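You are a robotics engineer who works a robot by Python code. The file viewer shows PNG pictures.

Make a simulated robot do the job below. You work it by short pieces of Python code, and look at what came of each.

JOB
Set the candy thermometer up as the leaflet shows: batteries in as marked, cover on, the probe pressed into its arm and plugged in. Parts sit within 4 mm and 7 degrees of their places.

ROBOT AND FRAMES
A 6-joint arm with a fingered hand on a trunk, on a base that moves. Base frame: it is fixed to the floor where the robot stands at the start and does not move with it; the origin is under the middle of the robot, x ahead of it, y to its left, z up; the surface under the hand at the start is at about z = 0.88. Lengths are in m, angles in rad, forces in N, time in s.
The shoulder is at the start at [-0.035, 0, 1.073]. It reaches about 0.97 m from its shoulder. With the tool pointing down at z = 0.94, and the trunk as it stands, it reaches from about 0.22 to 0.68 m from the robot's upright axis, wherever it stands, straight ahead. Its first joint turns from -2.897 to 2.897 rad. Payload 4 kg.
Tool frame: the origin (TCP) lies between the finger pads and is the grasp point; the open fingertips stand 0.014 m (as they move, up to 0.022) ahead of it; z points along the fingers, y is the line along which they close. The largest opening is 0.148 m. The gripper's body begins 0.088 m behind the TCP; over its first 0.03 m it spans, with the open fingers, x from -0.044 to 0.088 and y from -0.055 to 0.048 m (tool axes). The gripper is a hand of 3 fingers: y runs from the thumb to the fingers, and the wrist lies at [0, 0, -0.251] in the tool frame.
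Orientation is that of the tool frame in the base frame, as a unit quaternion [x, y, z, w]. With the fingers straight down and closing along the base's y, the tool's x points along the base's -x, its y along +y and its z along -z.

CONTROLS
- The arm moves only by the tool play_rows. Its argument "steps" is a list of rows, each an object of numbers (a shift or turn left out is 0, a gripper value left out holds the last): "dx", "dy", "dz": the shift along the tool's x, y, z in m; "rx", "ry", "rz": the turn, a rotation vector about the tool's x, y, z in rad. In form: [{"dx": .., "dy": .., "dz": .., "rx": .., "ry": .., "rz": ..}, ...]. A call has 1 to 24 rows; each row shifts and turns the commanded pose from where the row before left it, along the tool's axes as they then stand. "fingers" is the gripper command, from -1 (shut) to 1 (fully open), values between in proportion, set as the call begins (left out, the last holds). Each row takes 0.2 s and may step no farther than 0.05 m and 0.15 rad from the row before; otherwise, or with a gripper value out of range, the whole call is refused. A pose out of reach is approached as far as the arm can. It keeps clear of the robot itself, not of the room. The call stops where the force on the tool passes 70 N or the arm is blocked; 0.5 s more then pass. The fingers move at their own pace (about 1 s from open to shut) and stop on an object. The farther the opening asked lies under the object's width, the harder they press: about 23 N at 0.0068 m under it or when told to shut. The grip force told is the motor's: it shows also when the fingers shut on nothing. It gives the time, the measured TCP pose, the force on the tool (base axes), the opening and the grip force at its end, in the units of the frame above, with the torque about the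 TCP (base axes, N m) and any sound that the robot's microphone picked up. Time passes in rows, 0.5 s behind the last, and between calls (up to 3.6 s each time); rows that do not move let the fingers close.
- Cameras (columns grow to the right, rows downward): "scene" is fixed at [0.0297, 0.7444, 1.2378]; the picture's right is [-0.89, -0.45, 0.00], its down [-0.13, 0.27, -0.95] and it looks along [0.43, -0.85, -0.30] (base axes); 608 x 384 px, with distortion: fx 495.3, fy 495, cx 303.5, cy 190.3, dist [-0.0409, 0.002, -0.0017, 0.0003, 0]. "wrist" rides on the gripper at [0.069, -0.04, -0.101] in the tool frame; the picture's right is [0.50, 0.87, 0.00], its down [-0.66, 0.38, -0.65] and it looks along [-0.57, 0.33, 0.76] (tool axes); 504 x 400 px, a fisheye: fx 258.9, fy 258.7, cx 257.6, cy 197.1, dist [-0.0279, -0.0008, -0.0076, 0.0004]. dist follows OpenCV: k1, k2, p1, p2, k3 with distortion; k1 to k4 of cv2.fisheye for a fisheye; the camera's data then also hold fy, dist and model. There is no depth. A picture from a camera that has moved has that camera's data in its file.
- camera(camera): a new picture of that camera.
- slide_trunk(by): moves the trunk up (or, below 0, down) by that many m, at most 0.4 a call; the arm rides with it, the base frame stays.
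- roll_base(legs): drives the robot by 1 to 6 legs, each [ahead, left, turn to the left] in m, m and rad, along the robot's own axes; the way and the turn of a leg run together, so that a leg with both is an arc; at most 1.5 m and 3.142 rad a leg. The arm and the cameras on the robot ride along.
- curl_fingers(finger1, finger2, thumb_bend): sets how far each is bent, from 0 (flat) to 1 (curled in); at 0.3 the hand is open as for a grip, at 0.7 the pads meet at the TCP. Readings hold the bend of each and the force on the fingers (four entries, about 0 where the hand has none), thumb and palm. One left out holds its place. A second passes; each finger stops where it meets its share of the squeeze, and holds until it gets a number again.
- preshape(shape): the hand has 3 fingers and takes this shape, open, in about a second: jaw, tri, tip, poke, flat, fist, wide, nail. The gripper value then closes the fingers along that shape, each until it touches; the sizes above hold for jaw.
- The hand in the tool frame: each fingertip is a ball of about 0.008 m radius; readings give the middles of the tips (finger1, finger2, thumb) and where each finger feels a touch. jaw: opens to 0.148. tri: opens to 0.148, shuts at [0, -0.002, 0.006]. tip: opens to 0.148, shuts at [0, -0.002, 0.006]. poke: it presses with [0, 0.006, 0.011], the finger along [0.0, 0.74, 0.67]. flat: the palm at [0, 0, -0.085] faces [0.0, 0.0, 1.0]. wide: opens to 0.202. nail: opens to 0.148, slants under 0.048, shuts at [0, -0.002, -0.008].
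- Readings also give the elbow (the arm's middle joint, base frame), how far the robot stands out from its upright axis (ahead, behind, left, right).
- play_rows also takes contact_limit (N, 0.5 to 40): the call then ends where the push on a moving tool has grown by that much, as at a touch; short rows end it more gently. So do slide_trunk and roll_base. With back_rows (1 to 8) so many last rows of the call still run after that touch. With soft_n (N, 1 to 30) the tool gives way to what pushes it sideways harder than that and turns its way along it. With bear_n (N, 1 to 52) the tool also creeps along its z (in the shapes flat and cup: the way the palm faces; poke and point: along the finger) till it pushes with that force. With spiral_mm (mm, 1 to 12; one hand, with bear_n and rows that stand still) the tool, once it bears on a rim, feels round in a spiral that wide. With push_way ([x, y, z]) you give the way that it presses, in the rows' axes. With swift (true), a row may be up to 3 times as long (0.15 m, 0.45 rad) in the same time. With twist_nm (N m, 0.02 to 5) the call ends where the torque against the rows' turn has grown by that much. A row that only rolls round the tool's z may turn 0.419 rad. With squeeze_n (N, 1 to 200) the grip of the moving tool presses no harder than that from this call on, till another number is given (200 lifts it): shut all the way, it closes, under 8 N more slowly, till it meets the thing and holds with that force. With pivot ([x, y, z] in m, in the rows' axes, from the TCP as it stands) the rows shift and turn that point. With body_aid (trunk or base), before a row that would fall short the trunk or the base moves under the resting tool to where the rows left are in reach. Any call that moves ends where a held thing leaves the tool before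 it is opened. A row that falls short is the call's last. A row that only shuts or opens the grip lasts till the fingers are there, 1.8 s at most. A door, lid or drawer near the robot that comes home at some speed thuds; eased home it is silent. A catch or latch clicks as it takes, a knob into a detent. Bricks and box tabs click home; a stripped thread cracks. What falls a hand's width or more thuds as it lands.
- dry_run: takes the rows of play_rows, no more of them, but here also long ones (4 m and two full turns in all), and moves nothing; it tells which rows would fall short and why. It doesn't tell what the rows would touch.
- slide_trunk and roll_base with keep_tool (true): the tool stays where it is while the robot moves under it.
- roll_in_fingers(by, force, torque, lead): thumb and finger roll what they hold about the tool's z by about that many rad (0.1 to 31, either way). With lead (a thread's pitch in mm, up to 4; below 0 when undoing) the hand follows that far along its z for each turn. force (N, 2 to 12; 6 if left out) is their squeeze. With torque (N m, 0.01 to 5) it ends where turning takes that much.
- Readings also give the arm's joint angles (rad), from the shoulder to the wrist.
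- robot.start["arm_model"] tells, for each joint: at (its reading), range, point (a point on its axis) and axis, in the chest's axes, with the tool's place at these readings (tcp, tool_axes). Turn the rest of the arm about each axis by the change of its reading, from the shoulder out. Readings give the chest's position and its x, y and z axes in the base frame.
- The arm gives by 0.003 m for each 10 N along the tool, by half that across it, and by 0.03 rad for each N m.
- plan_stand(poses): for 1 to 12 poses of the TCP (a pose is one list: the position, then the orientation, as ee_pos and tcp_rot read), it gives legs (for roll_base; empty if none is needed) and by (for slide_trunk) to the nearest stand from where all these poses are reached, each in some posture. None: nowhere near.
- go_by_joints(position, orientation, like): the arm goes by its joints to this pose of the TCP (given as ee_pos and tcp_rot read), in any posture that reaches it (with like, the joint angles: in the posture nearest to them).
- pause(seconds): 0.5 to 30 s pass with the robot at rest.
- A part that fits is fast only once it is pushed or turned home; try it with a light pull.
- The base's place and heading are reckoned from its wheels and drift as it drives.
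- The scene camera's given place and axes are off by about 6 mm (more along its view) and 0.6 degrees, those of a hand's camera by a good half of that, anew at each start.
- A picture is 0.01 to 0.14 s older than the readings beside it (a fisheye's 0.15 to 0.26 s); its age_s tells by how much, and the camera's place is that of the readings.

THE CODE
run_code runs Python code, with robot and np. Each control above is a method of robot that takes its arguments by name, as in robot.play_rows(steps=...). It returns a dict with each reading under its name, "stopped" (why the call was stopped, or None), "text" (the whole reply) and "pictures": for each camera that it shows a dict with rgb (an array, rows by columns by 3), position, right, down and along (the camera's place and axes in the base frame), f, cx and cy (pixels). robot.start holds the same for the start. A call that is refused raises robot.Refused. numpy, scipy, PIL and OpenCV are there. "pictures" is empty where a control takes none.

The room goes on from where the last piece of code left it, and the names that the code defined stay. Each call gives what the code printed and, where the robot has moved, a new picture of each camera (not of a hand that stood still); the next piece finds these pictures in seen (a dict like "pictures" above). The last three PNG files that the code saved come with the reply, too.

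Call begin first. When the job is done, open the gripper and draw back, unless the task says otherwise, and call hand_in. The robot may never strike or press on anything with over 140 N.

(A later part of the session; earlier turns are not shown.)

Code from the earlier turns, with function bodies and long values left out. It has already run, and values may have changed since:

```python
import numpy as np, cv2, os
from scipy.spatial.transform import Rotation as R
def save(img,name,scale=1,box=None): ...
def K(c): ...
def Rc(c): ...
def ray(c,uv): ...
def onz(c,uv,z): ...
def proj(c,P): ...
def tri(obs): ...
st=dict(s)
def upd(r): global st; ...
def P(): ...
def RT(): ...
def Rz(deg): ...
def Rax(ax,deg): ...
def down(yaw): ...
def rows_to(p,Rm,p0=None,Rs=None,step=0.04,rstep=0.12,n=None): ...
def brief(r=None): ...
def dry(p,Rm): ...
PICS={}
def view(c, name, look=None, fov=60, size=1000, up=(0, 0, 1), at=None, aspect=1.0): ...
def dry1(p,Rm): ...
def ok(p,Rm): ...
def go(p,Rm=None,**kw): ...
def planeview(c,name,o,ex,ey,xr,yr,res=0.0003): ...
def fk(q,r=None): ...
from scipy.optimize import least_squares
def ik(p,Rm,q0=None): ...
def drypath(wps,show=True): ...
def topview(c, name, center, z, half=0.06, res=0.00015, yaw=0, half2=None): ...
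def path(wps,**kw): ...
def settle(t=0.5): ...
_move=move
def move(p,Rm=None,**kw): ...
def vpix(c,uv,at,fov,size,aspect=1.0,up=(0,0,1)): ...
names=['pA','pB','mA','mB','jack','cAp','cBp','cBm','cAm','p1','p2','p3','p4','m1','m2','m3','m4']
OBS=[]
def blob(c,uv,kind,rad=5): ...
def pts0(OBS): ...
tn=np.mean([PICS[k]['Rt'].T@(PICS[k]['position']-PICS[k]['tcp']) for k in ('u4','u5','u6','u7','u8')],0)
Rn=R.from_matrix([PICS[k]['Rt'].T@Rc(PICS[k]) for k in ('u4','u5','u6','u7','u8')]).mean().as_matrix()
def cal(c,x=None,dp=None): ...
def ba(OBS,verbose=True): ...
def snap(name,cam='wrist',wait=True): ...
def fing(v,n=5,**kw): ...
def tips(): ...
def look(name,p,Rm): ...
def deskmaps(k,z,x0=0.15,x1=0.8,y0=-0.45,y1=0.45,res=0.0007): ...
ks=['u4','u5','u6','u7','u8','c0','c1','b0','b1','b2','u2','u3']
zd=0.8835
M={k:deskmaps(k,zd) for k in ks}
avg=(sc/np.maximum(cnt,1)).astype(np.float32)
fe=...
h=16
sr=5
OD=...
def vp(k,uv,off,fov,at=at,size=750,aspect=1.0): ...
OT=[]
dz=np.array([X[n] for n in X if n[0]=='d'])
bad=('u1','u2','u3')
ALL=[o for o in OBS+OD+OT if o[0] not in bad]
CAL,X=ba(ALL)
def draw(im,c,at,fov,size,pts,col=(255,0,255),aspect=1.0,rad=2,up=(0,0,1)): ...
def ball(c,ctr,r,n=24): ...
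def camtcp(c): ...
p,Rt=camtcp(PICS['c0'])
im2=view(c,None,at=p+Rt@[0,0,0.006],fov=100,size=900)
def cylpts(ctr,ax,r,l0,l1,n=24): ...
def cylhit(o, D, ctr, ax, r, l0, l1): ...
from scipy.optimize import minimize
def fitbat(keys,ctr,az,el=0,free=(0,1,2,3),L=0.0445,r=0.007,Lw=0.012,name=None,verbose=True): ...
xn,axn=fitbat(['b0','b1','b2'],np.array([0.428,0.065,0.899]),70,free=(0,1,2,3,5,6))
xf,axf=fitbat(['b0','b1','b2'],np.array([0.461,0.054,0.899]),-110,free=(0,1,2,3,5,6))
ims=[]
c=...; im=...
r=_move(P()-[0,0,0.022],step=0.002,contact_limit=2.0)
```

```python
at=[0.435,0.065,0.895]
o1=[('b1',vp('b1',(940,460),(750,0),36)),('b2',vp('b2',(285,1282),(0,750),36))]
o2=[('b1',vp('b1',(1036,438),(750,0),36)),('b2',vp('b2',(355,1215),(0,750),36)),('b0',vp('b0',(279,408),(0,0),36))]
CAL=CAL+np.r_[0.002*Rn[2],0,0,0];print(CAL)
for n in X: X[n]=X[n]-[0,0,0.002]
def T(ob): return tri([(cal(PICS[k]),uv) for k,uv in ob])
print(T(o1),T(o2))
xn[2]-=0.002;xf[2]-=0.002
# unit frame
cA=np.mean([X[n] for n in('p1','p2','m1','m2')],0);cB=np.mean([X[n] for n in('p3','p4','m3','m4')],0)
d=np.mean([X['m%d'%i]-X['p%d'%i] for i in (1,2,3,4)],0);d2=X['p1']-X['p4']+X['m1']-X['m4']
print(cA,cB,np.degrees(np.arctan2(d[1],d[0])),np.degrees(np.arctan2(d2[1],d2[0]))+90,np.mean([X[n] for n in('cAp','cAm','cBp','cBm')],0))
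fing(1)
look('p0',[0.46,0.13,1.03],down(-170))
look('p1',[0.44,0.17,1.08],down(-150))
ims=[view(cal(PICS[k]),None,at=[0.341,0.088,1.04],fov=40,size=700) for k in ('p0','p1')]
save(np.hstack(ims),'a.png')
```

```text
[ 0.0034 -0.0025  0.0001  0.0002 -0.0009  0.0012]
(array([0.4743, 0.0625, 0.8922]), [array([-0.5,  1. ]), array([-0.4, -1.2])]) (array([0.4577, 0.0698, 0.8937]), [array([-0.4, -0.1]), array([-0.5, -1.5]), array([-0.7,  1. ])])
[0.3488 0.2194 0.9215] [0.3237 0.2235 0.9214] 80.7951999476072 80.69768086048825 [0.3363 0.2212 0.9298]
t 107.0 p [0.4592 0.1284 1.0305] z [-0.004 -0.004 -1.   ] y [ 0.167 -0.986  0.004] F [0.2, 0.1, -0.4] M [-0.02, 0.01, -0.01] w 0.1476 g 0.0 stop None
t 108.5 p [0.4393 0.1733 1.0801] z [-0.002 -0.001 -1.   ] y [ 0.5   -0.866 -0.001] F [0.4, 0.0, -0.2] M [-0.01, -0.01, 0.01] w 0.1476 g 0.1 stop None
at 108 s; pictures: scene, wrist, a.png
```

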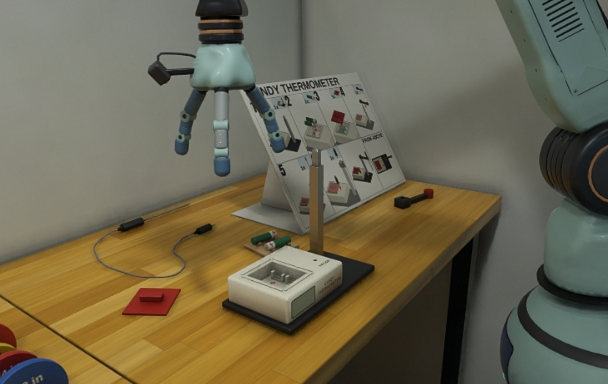

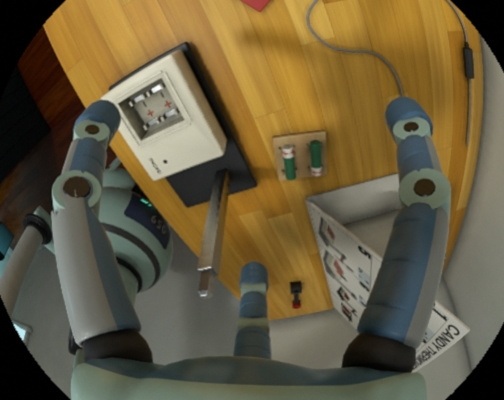

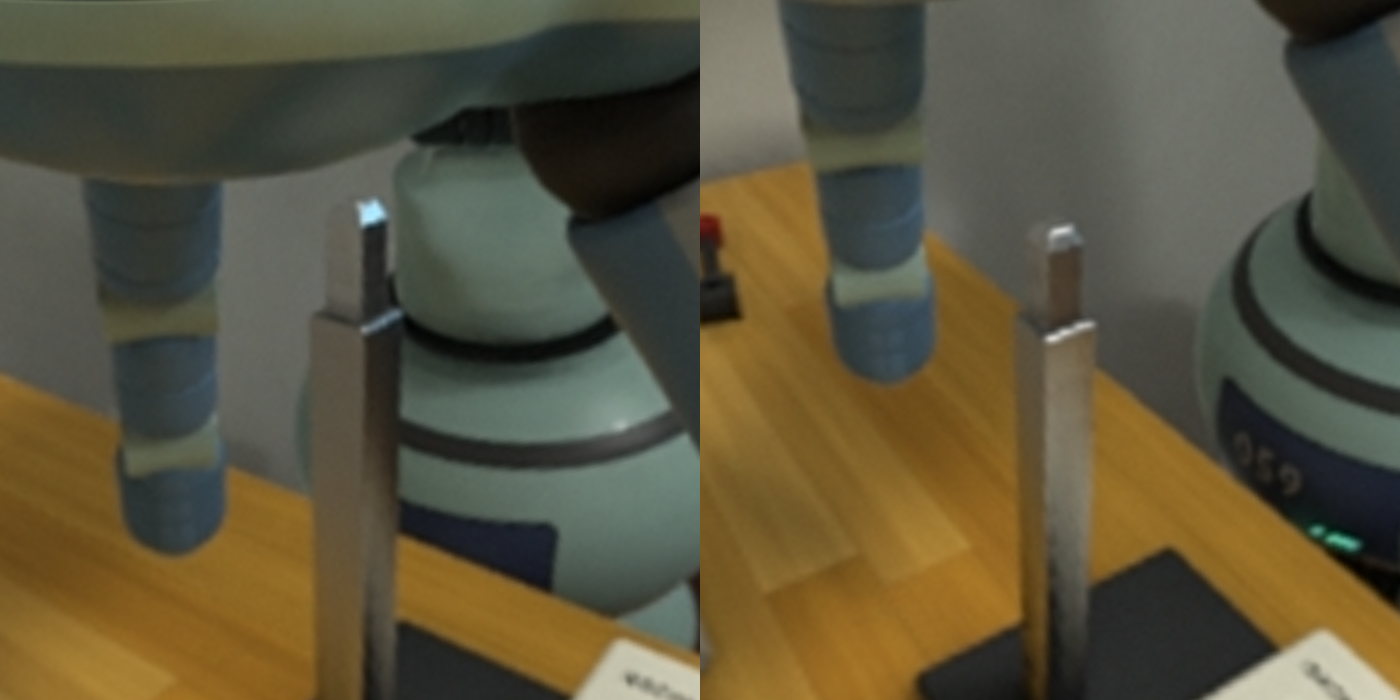

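```python
def vr(r): return (r-0.008)/0.037-1
def est(name='_e'):
    c=snap(name,wait=False);p1,R1=camtcp(c);p2,R2=c['fk']
    return (p1+p2+P())/3, R.from_matrix([R1,R2,RT()]).mean().as_matrix()
def fine(p,Rm,n=1,step=0.02,**kw):
    for i in range(n):
        p0,Rs=est();rows=rows_to(p,Rm,p0,Rs,step=step,rstep=0.08)
        r=upd(robot.play_rows(steps=rows,**kw))
        if r['stopped']: print(r['stopped']);break
        settle()
    p0,Rs=est();print('est',p0,'err',p0-p,'rot err deg',np.degrees(R.from_matrix(Rs@Rm.T).as_rotvec()).round(2),'F',st['ft_force'])
def rel(d,step=0.01,rot=None,**kw):
    Rm=RT() if rot is None else rot@RT()
    rows=rows_to(P()+np.array(d),Rm,step=step,rstep=0.06)
    r=upd(robot.play_rows(steps=rows,**kw));brief(r);return r
def extra(r=None):
    r=r or st
    for l in r['text'].split('\n'):
        if not any(l.startswith(k) for k in ('time','ee_pos','tcp_rot','ft_force','moment','gripper_width','grip_force','shape','bend','joint','elbow','trunk','robot x','stands','chest')): print('   ',l)
yaw=-110.7
Rg=down(yaw)
pg=xn[:3]+Rg@np.array([0,0.005,0]);pg[2]=0.9055
fing(vr(0.027))
path([([0.45,0.10,0.98],Rg),(pg+[0,0,0.045],Rg)])
fine(pg+[0,0,0.022],Rg)
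c=cal(snap('g1'))
im=view(c,None,at=xn[:3],fov=45,size=900)
draw(im,c,xn[:3],45,900,cylpts(xn[:3],axn,0.007,-0.024,0.024),rad=2)
save(im,'a.png');tips()
x,ax=fitbat(['g1'],xn[:3],69.3,free=(0,1,3),r=0.0068,L=0.047)
```

```text
t 115.1 p [0.4309 0.0573 0.9527] z [-0.003  0.005 -1.   ] y [ 0.934 -0.357 -0.005] F [0.4, -1.0, 0.2] M [-0.02, 0.02, 0.02] w 0.0375 g 0.1 stop None
est [0.4315 0.0618 0.9267] err [ 0.0009  0.0017 -0.0008] rot err deg [-0.18 -0.11 -0.17] F [-0.3, -0.2, -0.8]
w 0.0375 bend [0.6, 0.6, 0.6] tips [[0.0233, 0.0128, 0.006], [-0.0233, 0.0131, 0.0064], [0.0003, -0.0269, 0.0063]] ff [0.1, 0.0, 0.0, 0.1, 0.0, 0.0] g 0.0
ctr [0.4274 0.0626 0.8953] az 69.9 el 0.0 r,L,Lw [0.0068 0.047  0.012 ]
at 117 s; pictures: scene, wrist, a.png
```

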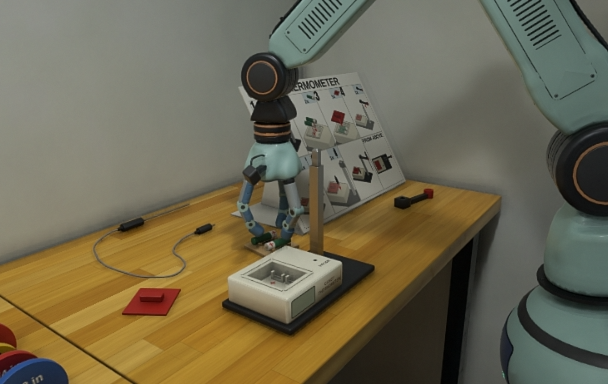

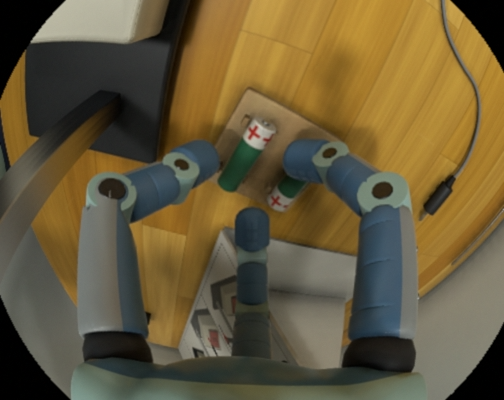

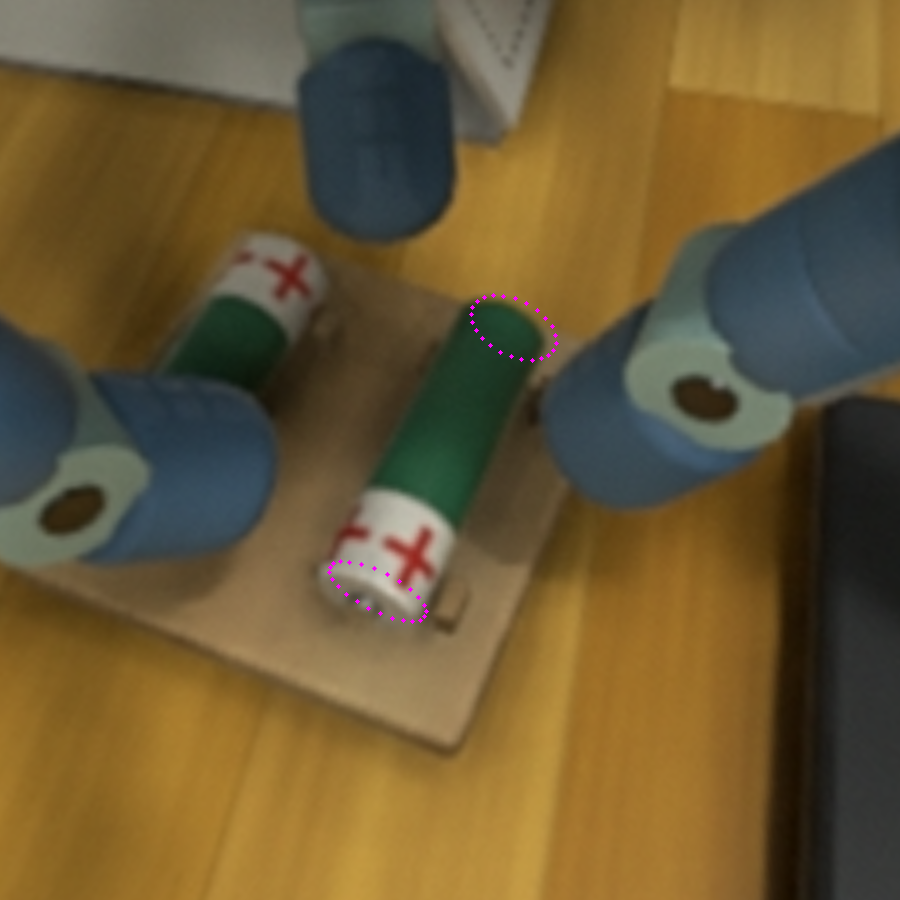

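```python
pc,Rcm=camtcp(PICS['g1'])
tgt=x[:3]+Rg@np.array([0,0.005,0]);tgt[2]=0.9055
print(pc,tgt,tgt-pc)
d=tgt-pc
rel([d[0],d[1],0]);
r=rel([0,0,d[2]],step=0.003,contact_limit=2.5);extra(r)
settle();print(est()[0])
c=cal(snap('g2'));view(c,'a.png',at=xn[:3],fov=45,size=900)
```

```text
[0.4321 0.0632 0.9271] [0.4321 0.0608 0.9055] [-0.     -0.0023 -0.0216]
t 117.3 p [0.4308 0.0592 0.9285] z [ 0.001 -0.002 -1.   ] y [ 0.934 -0.357  0.002] F [0.0, -0.9, 0.4] M [-0.02, 0.02, 0.03] w 0.0375 g 0.1 stop None
t 119.2 p [0.4303 0.0597 0.9045] z [ 0.002 -0.003 -1.   ] y [ 0.934 -0.357  0.003] F [0.3, 0.0, 0.5] M [-0.01, 0.02, 0.0] w 0.0375 g 0.3 stop None
    finger forces: [0.0, 0.1, 0.0, 0.0, 0.1, 0.0]
    fingertips: [[0.0233, 0.0128, 0.006], [-0.0233, 0.0131, 0.0064], [0.0003, -0.0269, 0.0063]]
[0.4309 0.0602 0.9052]
at 120 s; pictures: scene, wrist, a.png
```

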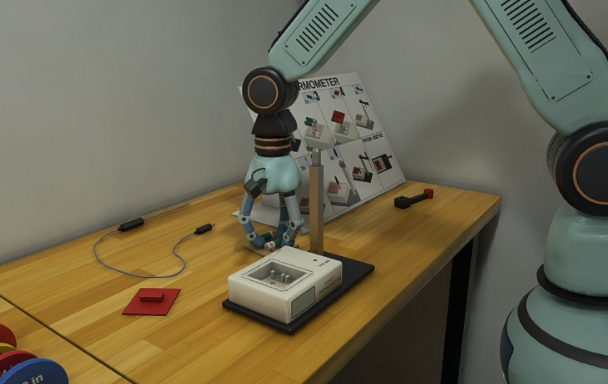

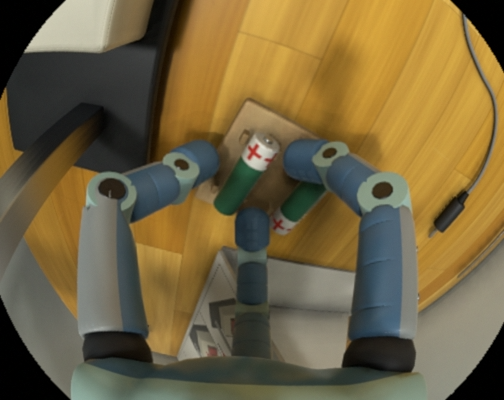

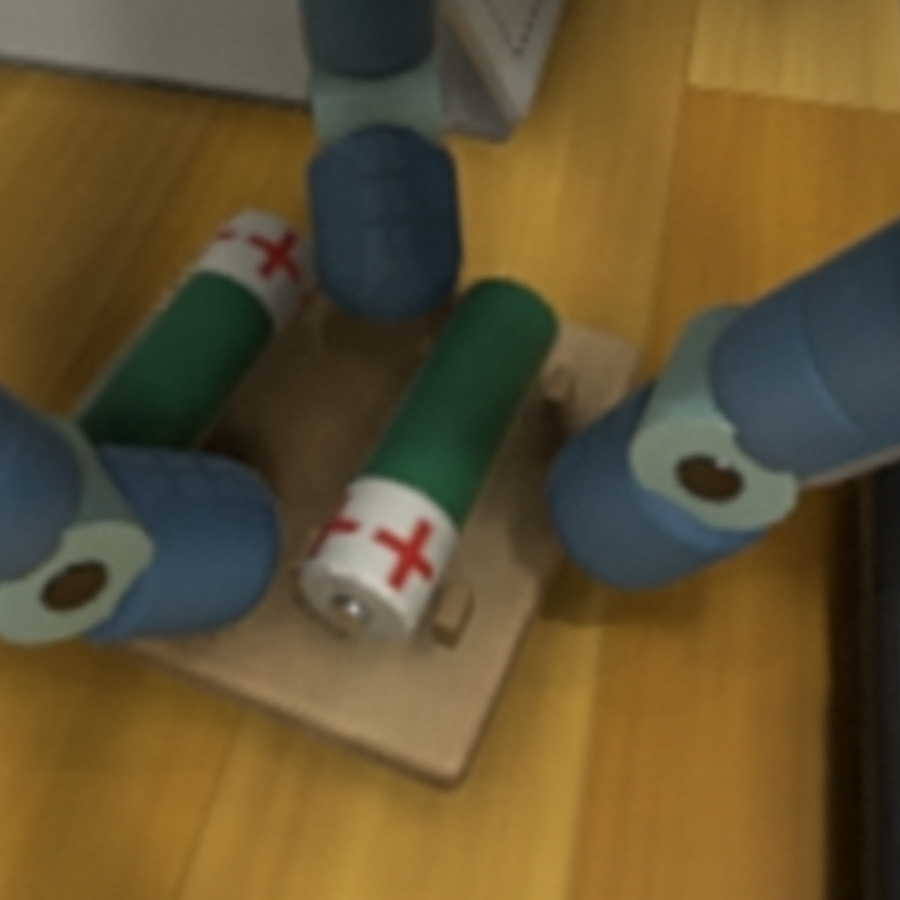

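```python
rel([0,0,-0.0008])
r=fing(-1,n=8,squeeze_n=6);brief();extra(r)
c=cal(snap('g3'));i1=view(c,None,at=xn[:3],fov=45,size=800)
r=rel([0,0,0.02],step=0.003);extra(r)
c=cal(snap('g4'));i2=view(c,None,at=xn[:3]+[0,0,0.02],fov=45,size=800)
save(np.hstack([i1,i2]),'a.png')
```

```text
t 120.6 p [0.4297 0.0598 0.9042] z [ 0.002 -0.003 -1.   ] y [ 0.934 -0.357  0.003] F [0.2, 0.5, -0.1] M [0.03, 0.03, 0.03] w 0.0375 g 0.0 stop None
t 123.2 p [0.4292 0.0593 0.9042] z [ 0.003 -0.001 -1.   ] y [ 0.935 -0.355  0.003] F [0.4, -0.6, 0.4] M [-0.01, 0.01, 0.02] w 0.011 g 6.0 stop None
    mean force: [0.66, -0.04, 0.96]
    finger forces: [7.1, 0.0, 0.0, 0.1, 6.6, 0.0]
    fingertips: [[0.0045, 0.0056, 0.0056], [-0.0074, 0.0044, 0.006], [-0.0006, -0.0197, 0.0063]]
    touch: [[0.0023, 0.0, 0.0073], -, [0.0002, -0.015, 0.0081]]
t 125.6 p [0.4304 0.0588 0.9241] z [ 0.001 -0.004 -1.   ] y [ 0.934 -0.357  0.002] F [0.3, -0.2, -0.3] M [0.0, -0.02, 0.0] w 0.0109 g 6.4 stop None
    finger forces: [8.0, 0.0, 0.0, 0.0, 6.4, 0.1]
    fingertips: [[0.0045, 0.0046, 0.0072], [-0.0069, 0.005, 0.0049], [0.0004, -0.0209, 0.0065]]
    touch: [[0.0011, 0.0005, 0.0065], -, [0.0004, -0.0148, 0.0081]]
at 126 s; pictures: scene, wrist, a.png
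```

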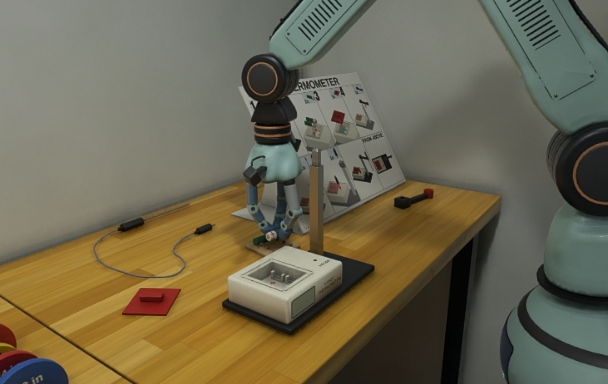

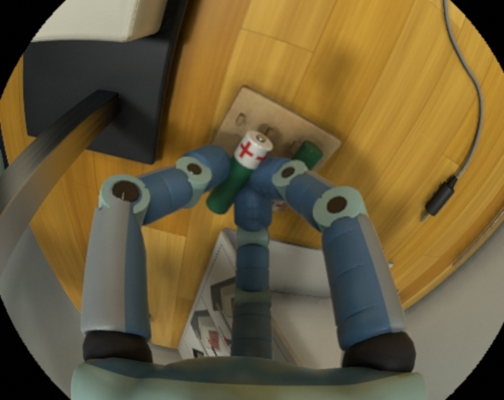

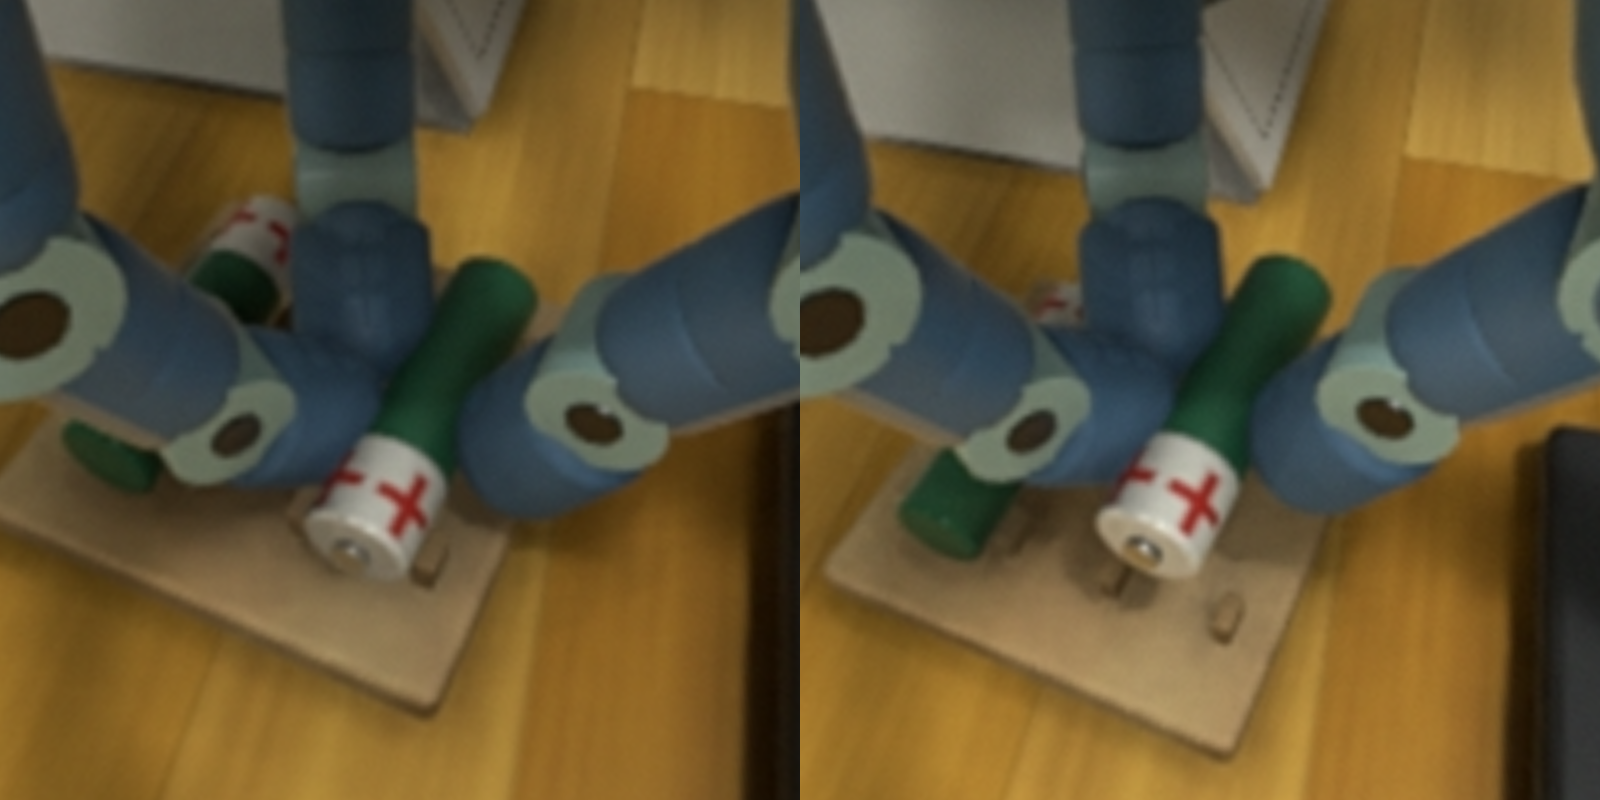

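```python
def toolcam(c):
    d=dict(c);d['position']=tn.copy();d['right'],d['down'],d['along']=Rn.T;return cal(d)
def tview(c,at,fov=40,size=900): return view(toolcam(c),None,at=at,fov=fov,size=size,up=(0,0,-1))
def tdraw(im,c,at,pts,fov=40,size=900,**kw): return draw(im,toolcam(c),at,fov,size,pts,up=(0,0,-1),**kw)
at=[0,-0.006,0.009]
im=tview(PICS['g4'],at,36,1100)
tdraw(im,PICS['g4'],at,cylpts(np.array([0,-0.0075,0.009]),[1,0,0],0.007,-0.024,0.024),36,1100)
tdraw(im,PICS['g4'],at,cylpts(np.array([0,-0.0075,0.009]),[1,0,0],0.007,0.012,0.012),36,1100,col=(0,255,255))
save(im,'a.png')
c=snap('sg4','scene');save(c['rgb'],'b.png',8,(230,195,320,270))
```

```text
at 127 s; pictures: scene, wrist, a.png, b.png
```

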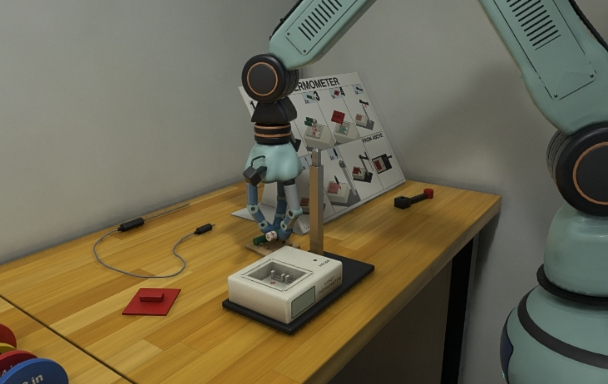

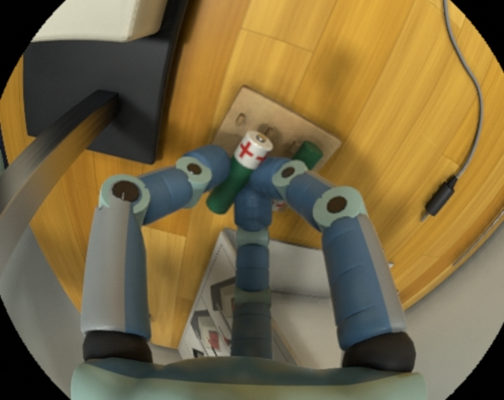

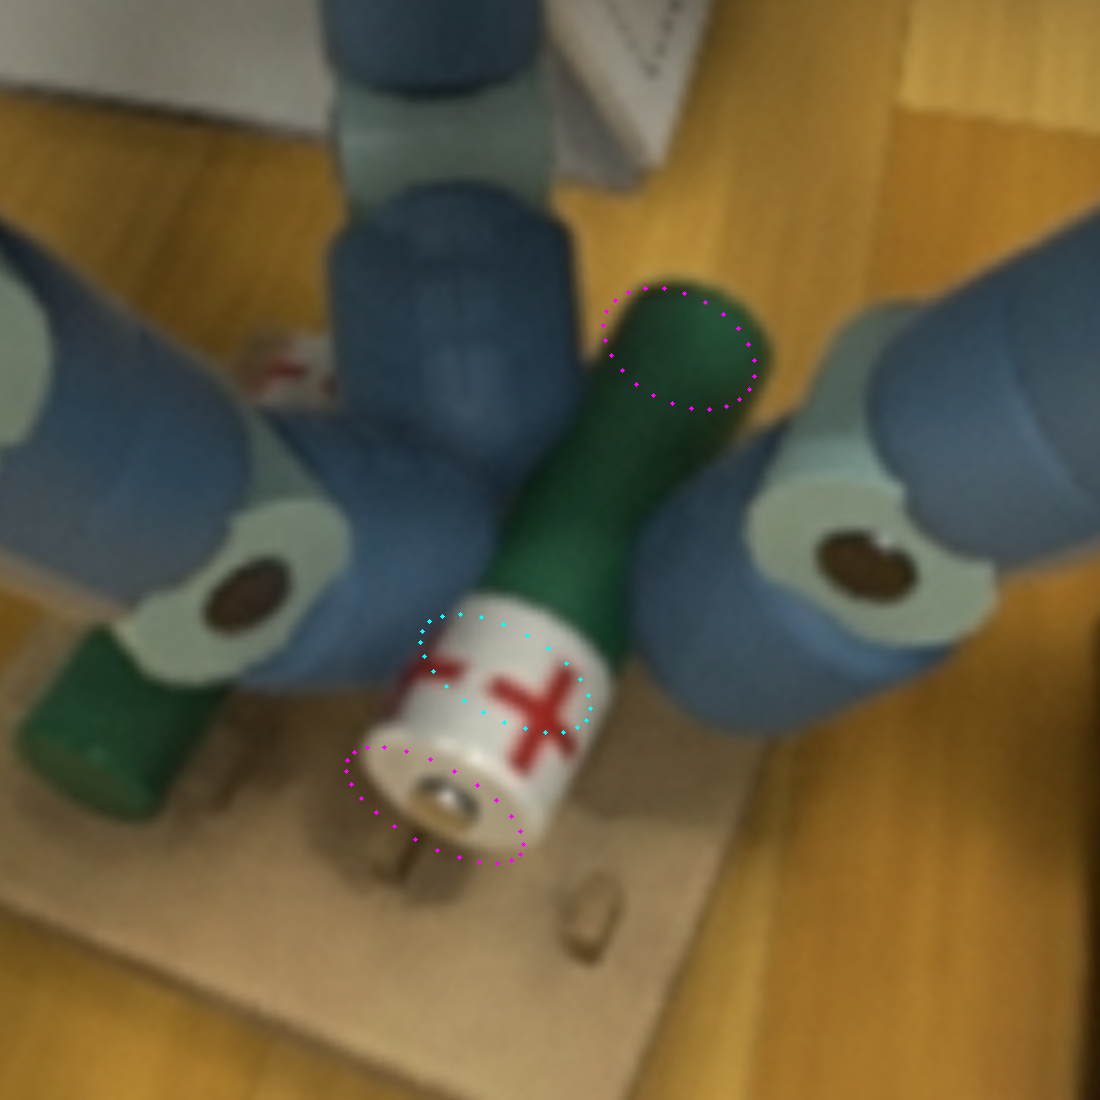

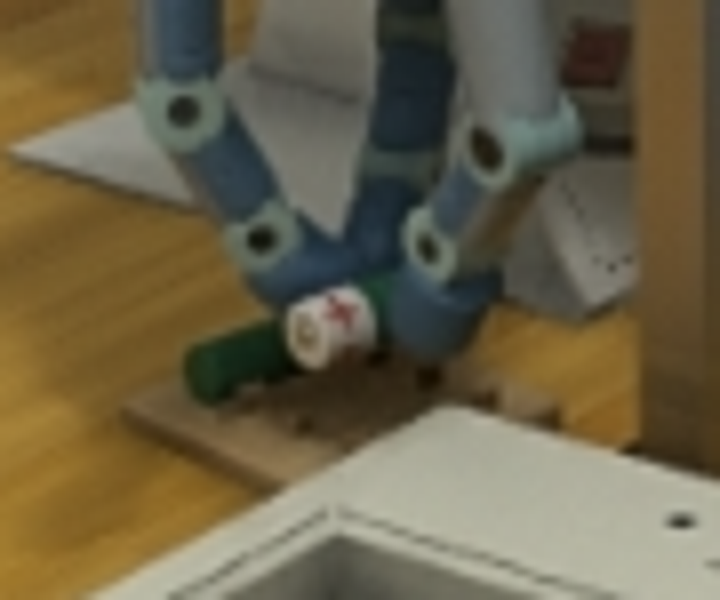

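```python
def tpix(c,uv,at,fov,size): 
    return vpix(toolcam(c),uv,at,fov,size,up=(0,0,-1))
tc=toolcam(PICS['g4'])
e1=onz(tc,tpix(PICS['g4'],(450,793),at,36,1100),0.0087);e2=onz(tc,tpix(PICS['g4'],(692,343),at,36,1100),0.0087)
print(e1,e2,np.linalg.norm(e1-e2))
bc=(e1+e2)/2;bax=(e1-e2)/np.linalg.norm(e1-e2)
UAZ=80.75
uy=np.array([np.cos(np.radians(UAZ)),np.sin(np.radians(UAZ)),0]);ux=np.array([uy[1],-uy[0],0]);uz=np.array([0,0,1.])
path([(P()+[0,0,0.04],RT()),([0.46,0.13,0.99],Rg),([0.45,0.25,0.99],Rg),([0.42,0.25,0.99],down(UAZ))],step=0.03)
extra()
Rp=down(UAZ)
pp=np.r_[cB[:2],0.96]-Rp@bc
print(pp)
path([(pp+[0,0.02,0.01],Rp),(pp,Rp)],step=0.02)
c=snap('g5')
im=tview(c,at,36,1000);tdraw(im,c,at,cylpts(bc,bax,0.007,-0.024,0.024),36,1000);save(im,'a.png')
```

```text
[ 0.0227 -0.0082  0.0087] [-0.025  -0.0084  0.0087] 0.04768405299037242
10 would fall short: row 9, 10 (row 9: joint 6 at its end (1 is at the shoulder); short by 0.004 m and 0.367 rad; another posture of the arm reaches the last pose; with body_aid the robot looks for a place from which the rows are in reach)
Traceback (most recent call last):
  File "code27", line 10, in <module>
    path([(P()+[0,0,0.04],RT()),([0.46,0.13,0.99],Rg),([0.45,0.25,0.99],Rg),([0.42,0.25,0.99],down(UAZ))],step=0.03)
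    ~~~~^^^^^^^^^^^^^^^^^^^^^^^^^^^^^^^^^^^^^^^^^^^^^^^^^^^^^^^^^^^^^^^^^^^^^^^^^^^^^^^^^^^^^^^^^^^^^^^^^^^^^^^^^^^^
  File "code11", line 4, in path
    drypath(wps); raise RuntimeError('path not reachable')
                  ^^^^^^^^^^^^^^^^^^^^^^^^^^^^^^^^^^^^^^^^
RuntimeError: path not reachable
at 127 s; pictures: scene, wrist
```

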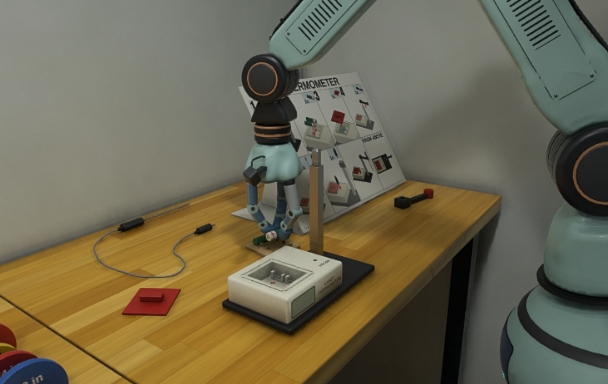

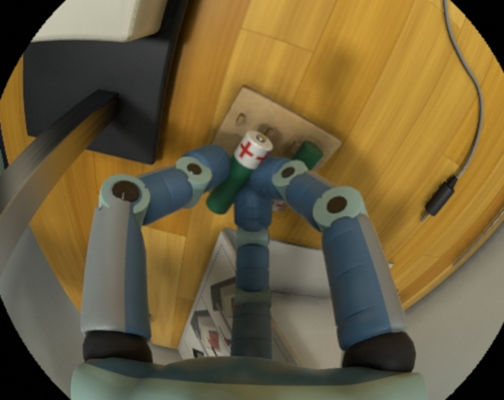

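```python
path([(P()+[0,0,0.04],RT()),([0.46,0.13,0.99],Rg),([0.45,0.25,0.99],Rg),([0.43,0.25,0.99],down(-10)),([0.42,0.25,0.99],down(UAZ))],step=0.03)
extra()
Rp=down(UAZ)
pp=np.r_[cB[:2],0.96]-Rp@bc
print(pp)
path([(pp+[0,0.02,0.01],Rp),(pp,Rp)],step=0.02)
c=snap('g5')
im=tview(c,at,36,1000);tdraw(im,c,at,cylpts(bc,bax,0.007,-0.024,0.024),36,1000);save(im,'a.png')
```

```text
t 138.6 p [0.4224 0.2492 0.9914] z [ 0.003  0.003 -1.   ] y [-0.987  0.162 -0.003] F [1.0, 0.1, 0.4] M [-0.01, 0.0, 0.0] w 0.0109 g 5.7 stop None
    mean force: [0.07, -0.26, -0.54]
    finger forces: [8.1, 0.0, 0.1, 0.0, 6.3, 0.1]
    fingertips: [[0.0045, 0.0046, 0.0072], [-0.0068, 0.0039, 0.0053], [0.0004, -0.0209, 0.0065]]
    touch: [[0.0027, 0.001, 0.0064], -, [-0.0004, -0.0148, 0.0074]]
[0.3153 0.2237 0.9687]
t 142.0 p [0.3156 0.2237 0.9688] z [ 0.002  0.001 -1.   ] y [-0.987  0.161 -0.001] F [0.3, -0.3, -0.4] M [0.01, -0.03, -0.01] w 0.0108 g 6.0 stop None
at 143 s; pictures: scene, wrist, a.png
```

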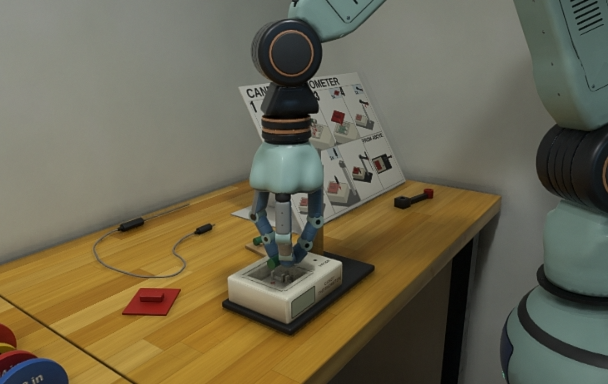

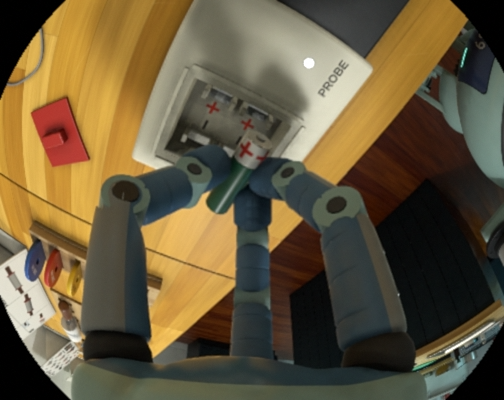

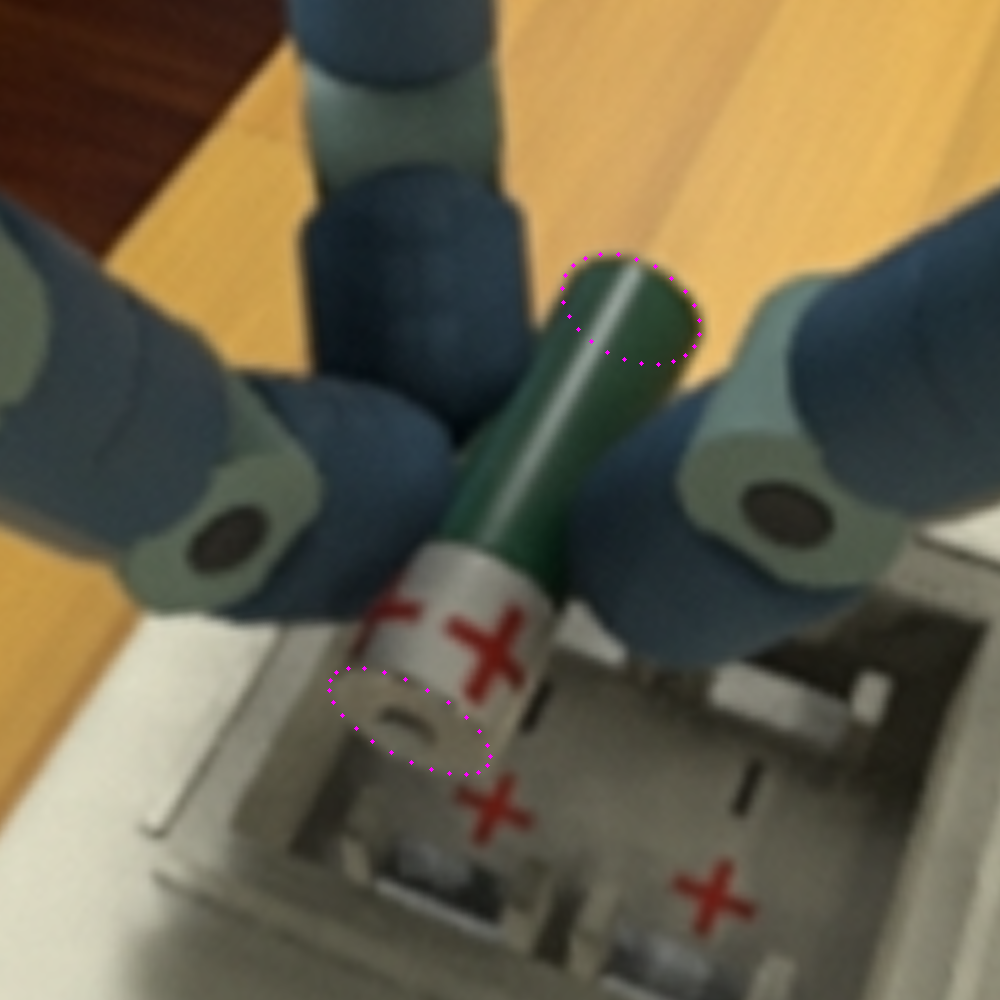

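```python
def unitfix(name,feats=('pA','pB'),verbose=True):
    c=cal(PICS[name]);ob=[]
    for n in feats:
        uv=proj(c,X[n]);b=blob(c,uv,'dark' if n=='jack' else 'red',7)
        if b is not None: ob.append((n,b))
    def f(t): return np.r_[np.concatenate([(proj(c,X[n]-t)-b)/0.4 for n,b in ob]),t/np.array([0.002,0.002,0.0006])]
    r=least_squares(f,np.zeros(3),x_scale=0.001)
    if verbose: print('camera shift',r.x,'res',r.fun.round(1))
    p,Rt=camtcp(PICS[name]);return p+r.x,Rt,r.x
Rp=Rax(uy,12)@down(UAZ)
seatB=np.r_[cB[:2],0]+0.0003*uy
fine(seatB+[0,0,0.948]-Rp@bc,Rp)
snap('g6');p,Rt,sh=unitfix('g6')
print('battery centre',p+Rt@bc,'axis',Rt@bax,'offset in unit axes',(p+Rt@bc-seatB)@ux,(p+Rt@bc-seatB)@uy)
c=cal(PICS['g6']);c['position']=c['position']+sh
a2=seatB+[0,0,0.93]
im=view(c,None,at=a2,fov=50,size=1100);draw(im,c,a2,50,1100,[X[n] for n in names],rad=3);draw(im,c,a2,50,1100,cylpts(p+Rt@bc,Rt@bax,0.007,-0.024,0.024),col=(0,255,255));save(im,'a.png')
```

```text
est [0.3177 0.2239 0.9572] err [ 0.0004  0.0002 -0.001 ] rot err deg [-0.09 -0.18  0.18] F [0.4, -0.7, -0.8]
camera shift [ 0.0002  0.0004 -0.    ] res [-0.   0.4  0.  -0.4  0.1  0.2 -0. ]
battery centre [0.3247 0.2246 0.9471] axis [-0.1621 -0.9868  0.0026] offset in unit axes 0.0008597718159204789 0.0009480314881771888
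at 145 s; pictures: scene, wrist, a.png
```

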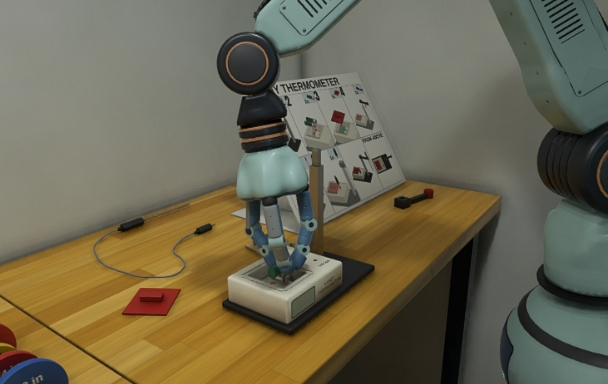

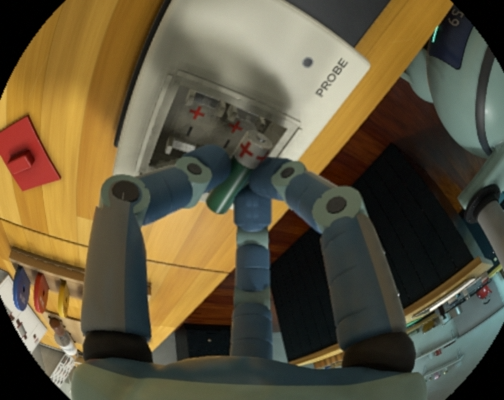

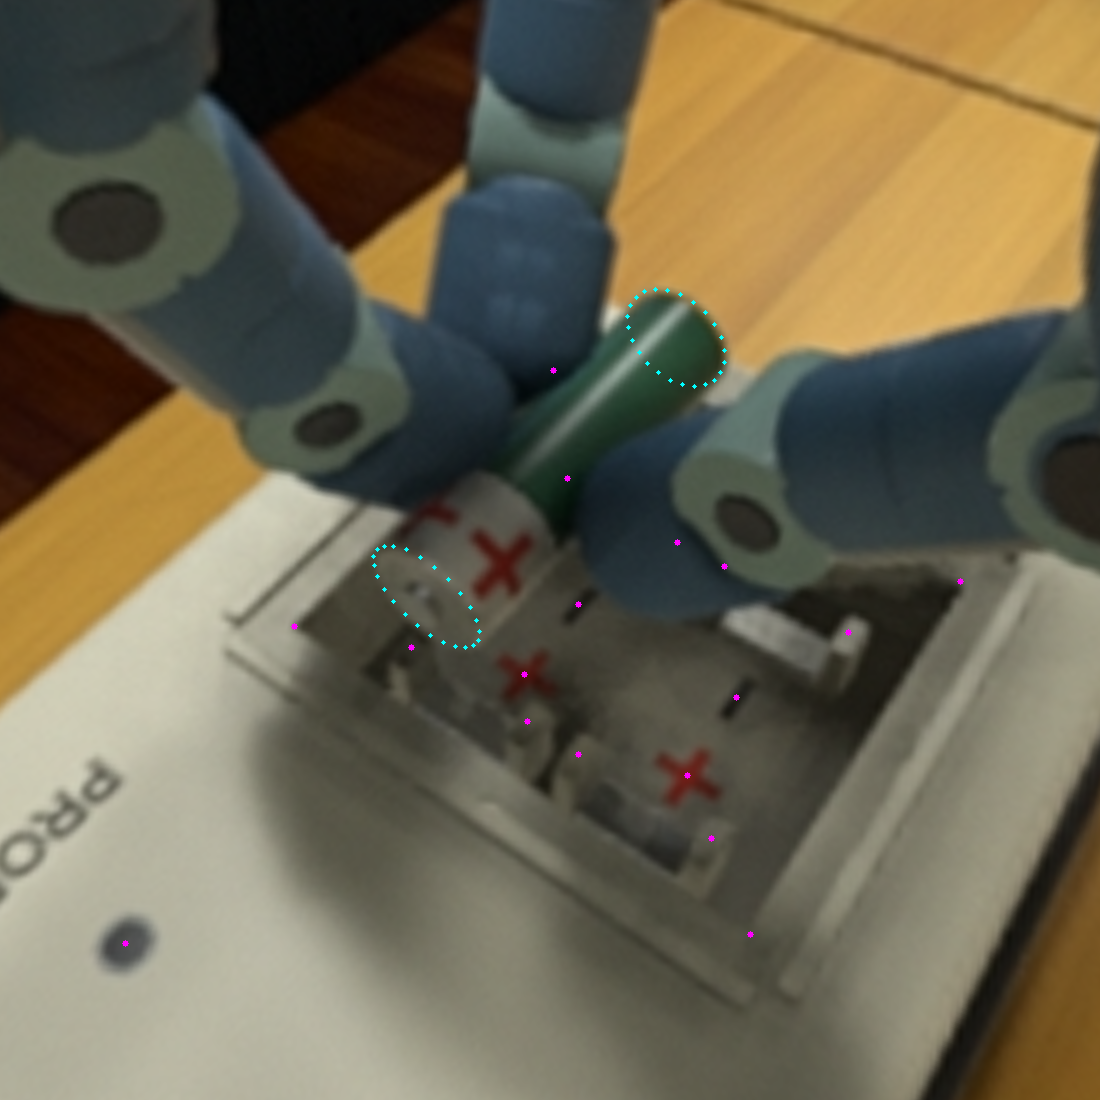

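```python
rel(-0.0009*uy-0.0003*ux)
r=rel([0,0,-0.024],step=0.0015,contact_limit=2.0);extra(r)
def showbat(name,seat,feats=('pA','pB','jack')):
    snap(name);p,Rt,sh=unitfix(name,feats)
    print('battery centre',p+Rt@bc,'axis',Rt@bax,'offset in unit axes',round((p+Rt@bc-seat)@ux,4),round((p+Rt@bc-seat)@uy,4))
    c=cal(PICS[name]);c['position']=c['position']+sh
    a2=seat+[0,0,0.93]
    im=view(c,None,at=a2,fov=50,size=1100);draw(im,c,a2,50,1100,[X[n] for n in names],rad=3);draw(im,c,a2,50,1100,cylpts(p+Rt@bc,Rt@bax,0.007,-0.024,0.024),col=(0,255,255));save(im,'a.png')
    return p,Rt
p,Rt=showbat('g7',seatB,('pA','jack'))
c=snap('sg','scene');save(c['rgb'],'b.png',8,(225,225,335,310))
```

```text
t 144.9 p [0.3171 0.2231 0.9579] z [-0.202  0.032 -0.979] y [-0.966  0.155  0.205] F [1.0, -0.7, -0.7] M [-0.01, 0.01, -0.01] w 0.0108 g 5.7 stop None
t 148.5 p [0.318  0.2219 0.9381] z [-0.202  0.031 -0.979] y [-0.967  0.154  0.204] F [-0.4, -0.1, 0.2] M [-0.01, 0.05, 0.04] w 0.0108 g 6.2 stop stopped in row 15: the force on the tool changed by as much as was asked; the commanded pose now lies on the row's line, as far along as the tool got
    finger forces: [10.0, 0.1, 0.0, 0.1, 6.6, 0.0]
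    fingertips: [[0.0049, 0.004, 0.0061], [-0.0068, 0.0039, 0.0053], [0.0004, -0.0209, 0.0065]]
    touch: [[0.0024, 0.0028, 0.008], -, [0.0003, -0.0157, 0.0071]]
    stopped in row 15: the force on the tool changed by as much as was asked; the commanded pose now lies on the row's line, as far along as the tool got
camera shift [ 0.0001  0.0008 -0.0001] res [-0.2 -0.7  0.1  0.6  0.1  0.4 -0.2]
battery centre [0.3246 0.2231 0.9289] axis [-0.1606 -0.987   0.0035] offset in unit axes 0.001 -0.0006
at 150 s; pictures: scene, wrist, a.png, b.png
```

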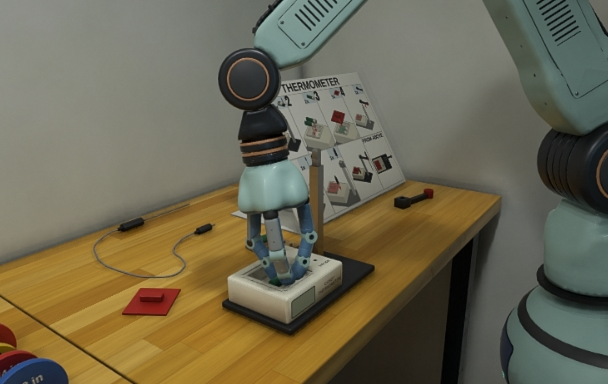

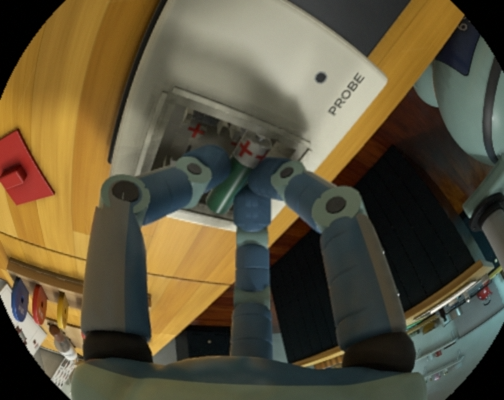

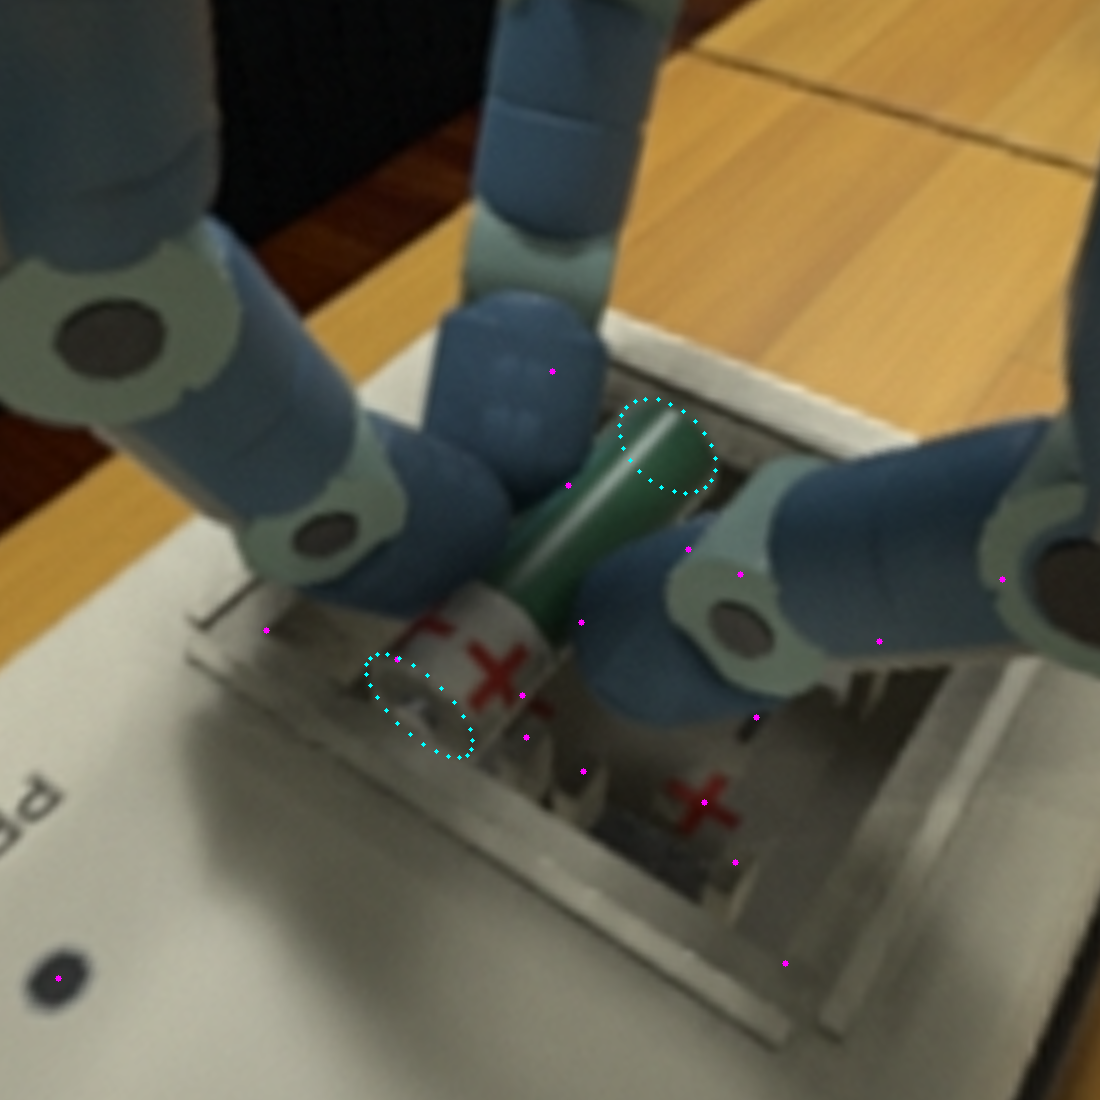

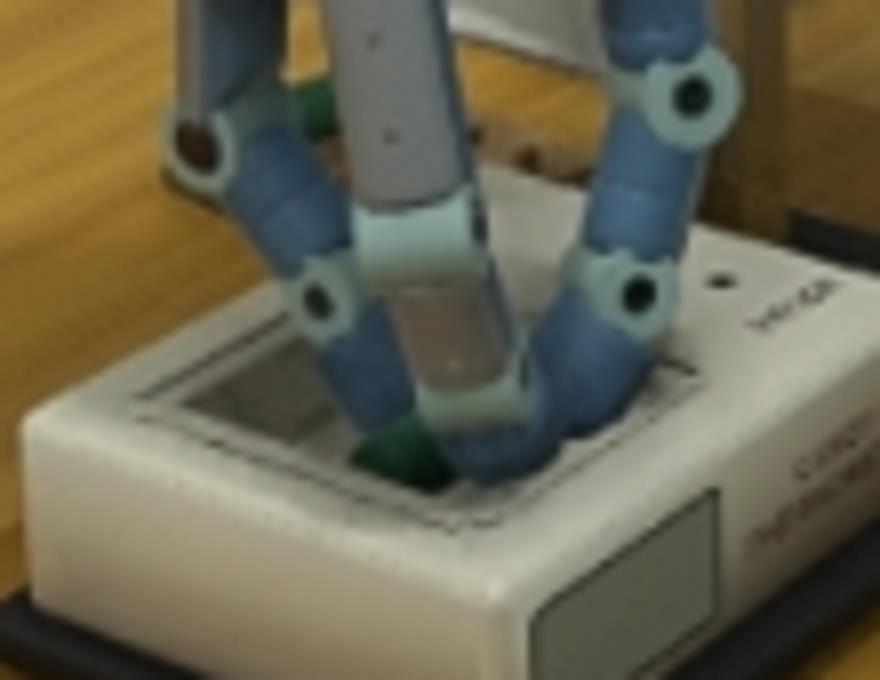

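```python
print(st['bend'])
r=upd(robot.curl_fingers(thumb_bend=0.605));brief();extra(r);print(st['bend'])
snap('g8')
r=rel([0,0,0.03],step=0.005);extra(r)
c=cal(snap('g9'));a2=seatB+[0,0,0.92]
i1=view(cal(PICS['g8']),None,at=a2,fov=45,size=800)
im=view(c,None,at=a2,fov=45,size=800);draw(im,c,a2,45,800,cylpts(seatB+[0,0,0.92],uy,0.007,-0.024,0.024),col=(0,255,255));save(np.hstack([i1,im]),'a.png')
```

```text
[0.7, 0.7, 0.64]
t 150.4 p [0.318  0.222  0.9386] z [-0.202  0.031 -0.979] y [-0.967  0.154  0.204] F [1.1, -0.1, 1.8] M [0.0, 0.06, -0.03] w 0.0171 g 2.2 stop None
    mean force: [0.62, -0.3, 1.12]
    finger forces: [3.8, 0.1, 0.0, 0.1, 0.0, 0.0]
    fingertips: [[0.0052, 0.0044, 0.0068], [-0.0077, 0.0052, 0.0068], [0.0003, -0.0276, 0.0059]]
    touch: [[0.0045, 0.0052, 0.0105], -, -]
[0.7, 0.69, 0.59]
t 152.7 p [0.3171 0.2217 0.9704] z [-0.202  0.034 -0.979] y [-0.966  0.155  0.205] F [0.6, -0.6, 1.4] M [-0.02, -0.02, -0.02] w 0.0166 g 0.1 stop None
    finger forces: [0.0, 0.0, 0.0, 0.1, 0.0, 0.0]
    fingertips: [[0.0057, 0.0039, 0.0062], [-0.0077, 0.0052, 0.0068], [-0.0002, -0.0271, 0.0055]]
at 154 s; pictures: scene, wrist, a.png
```

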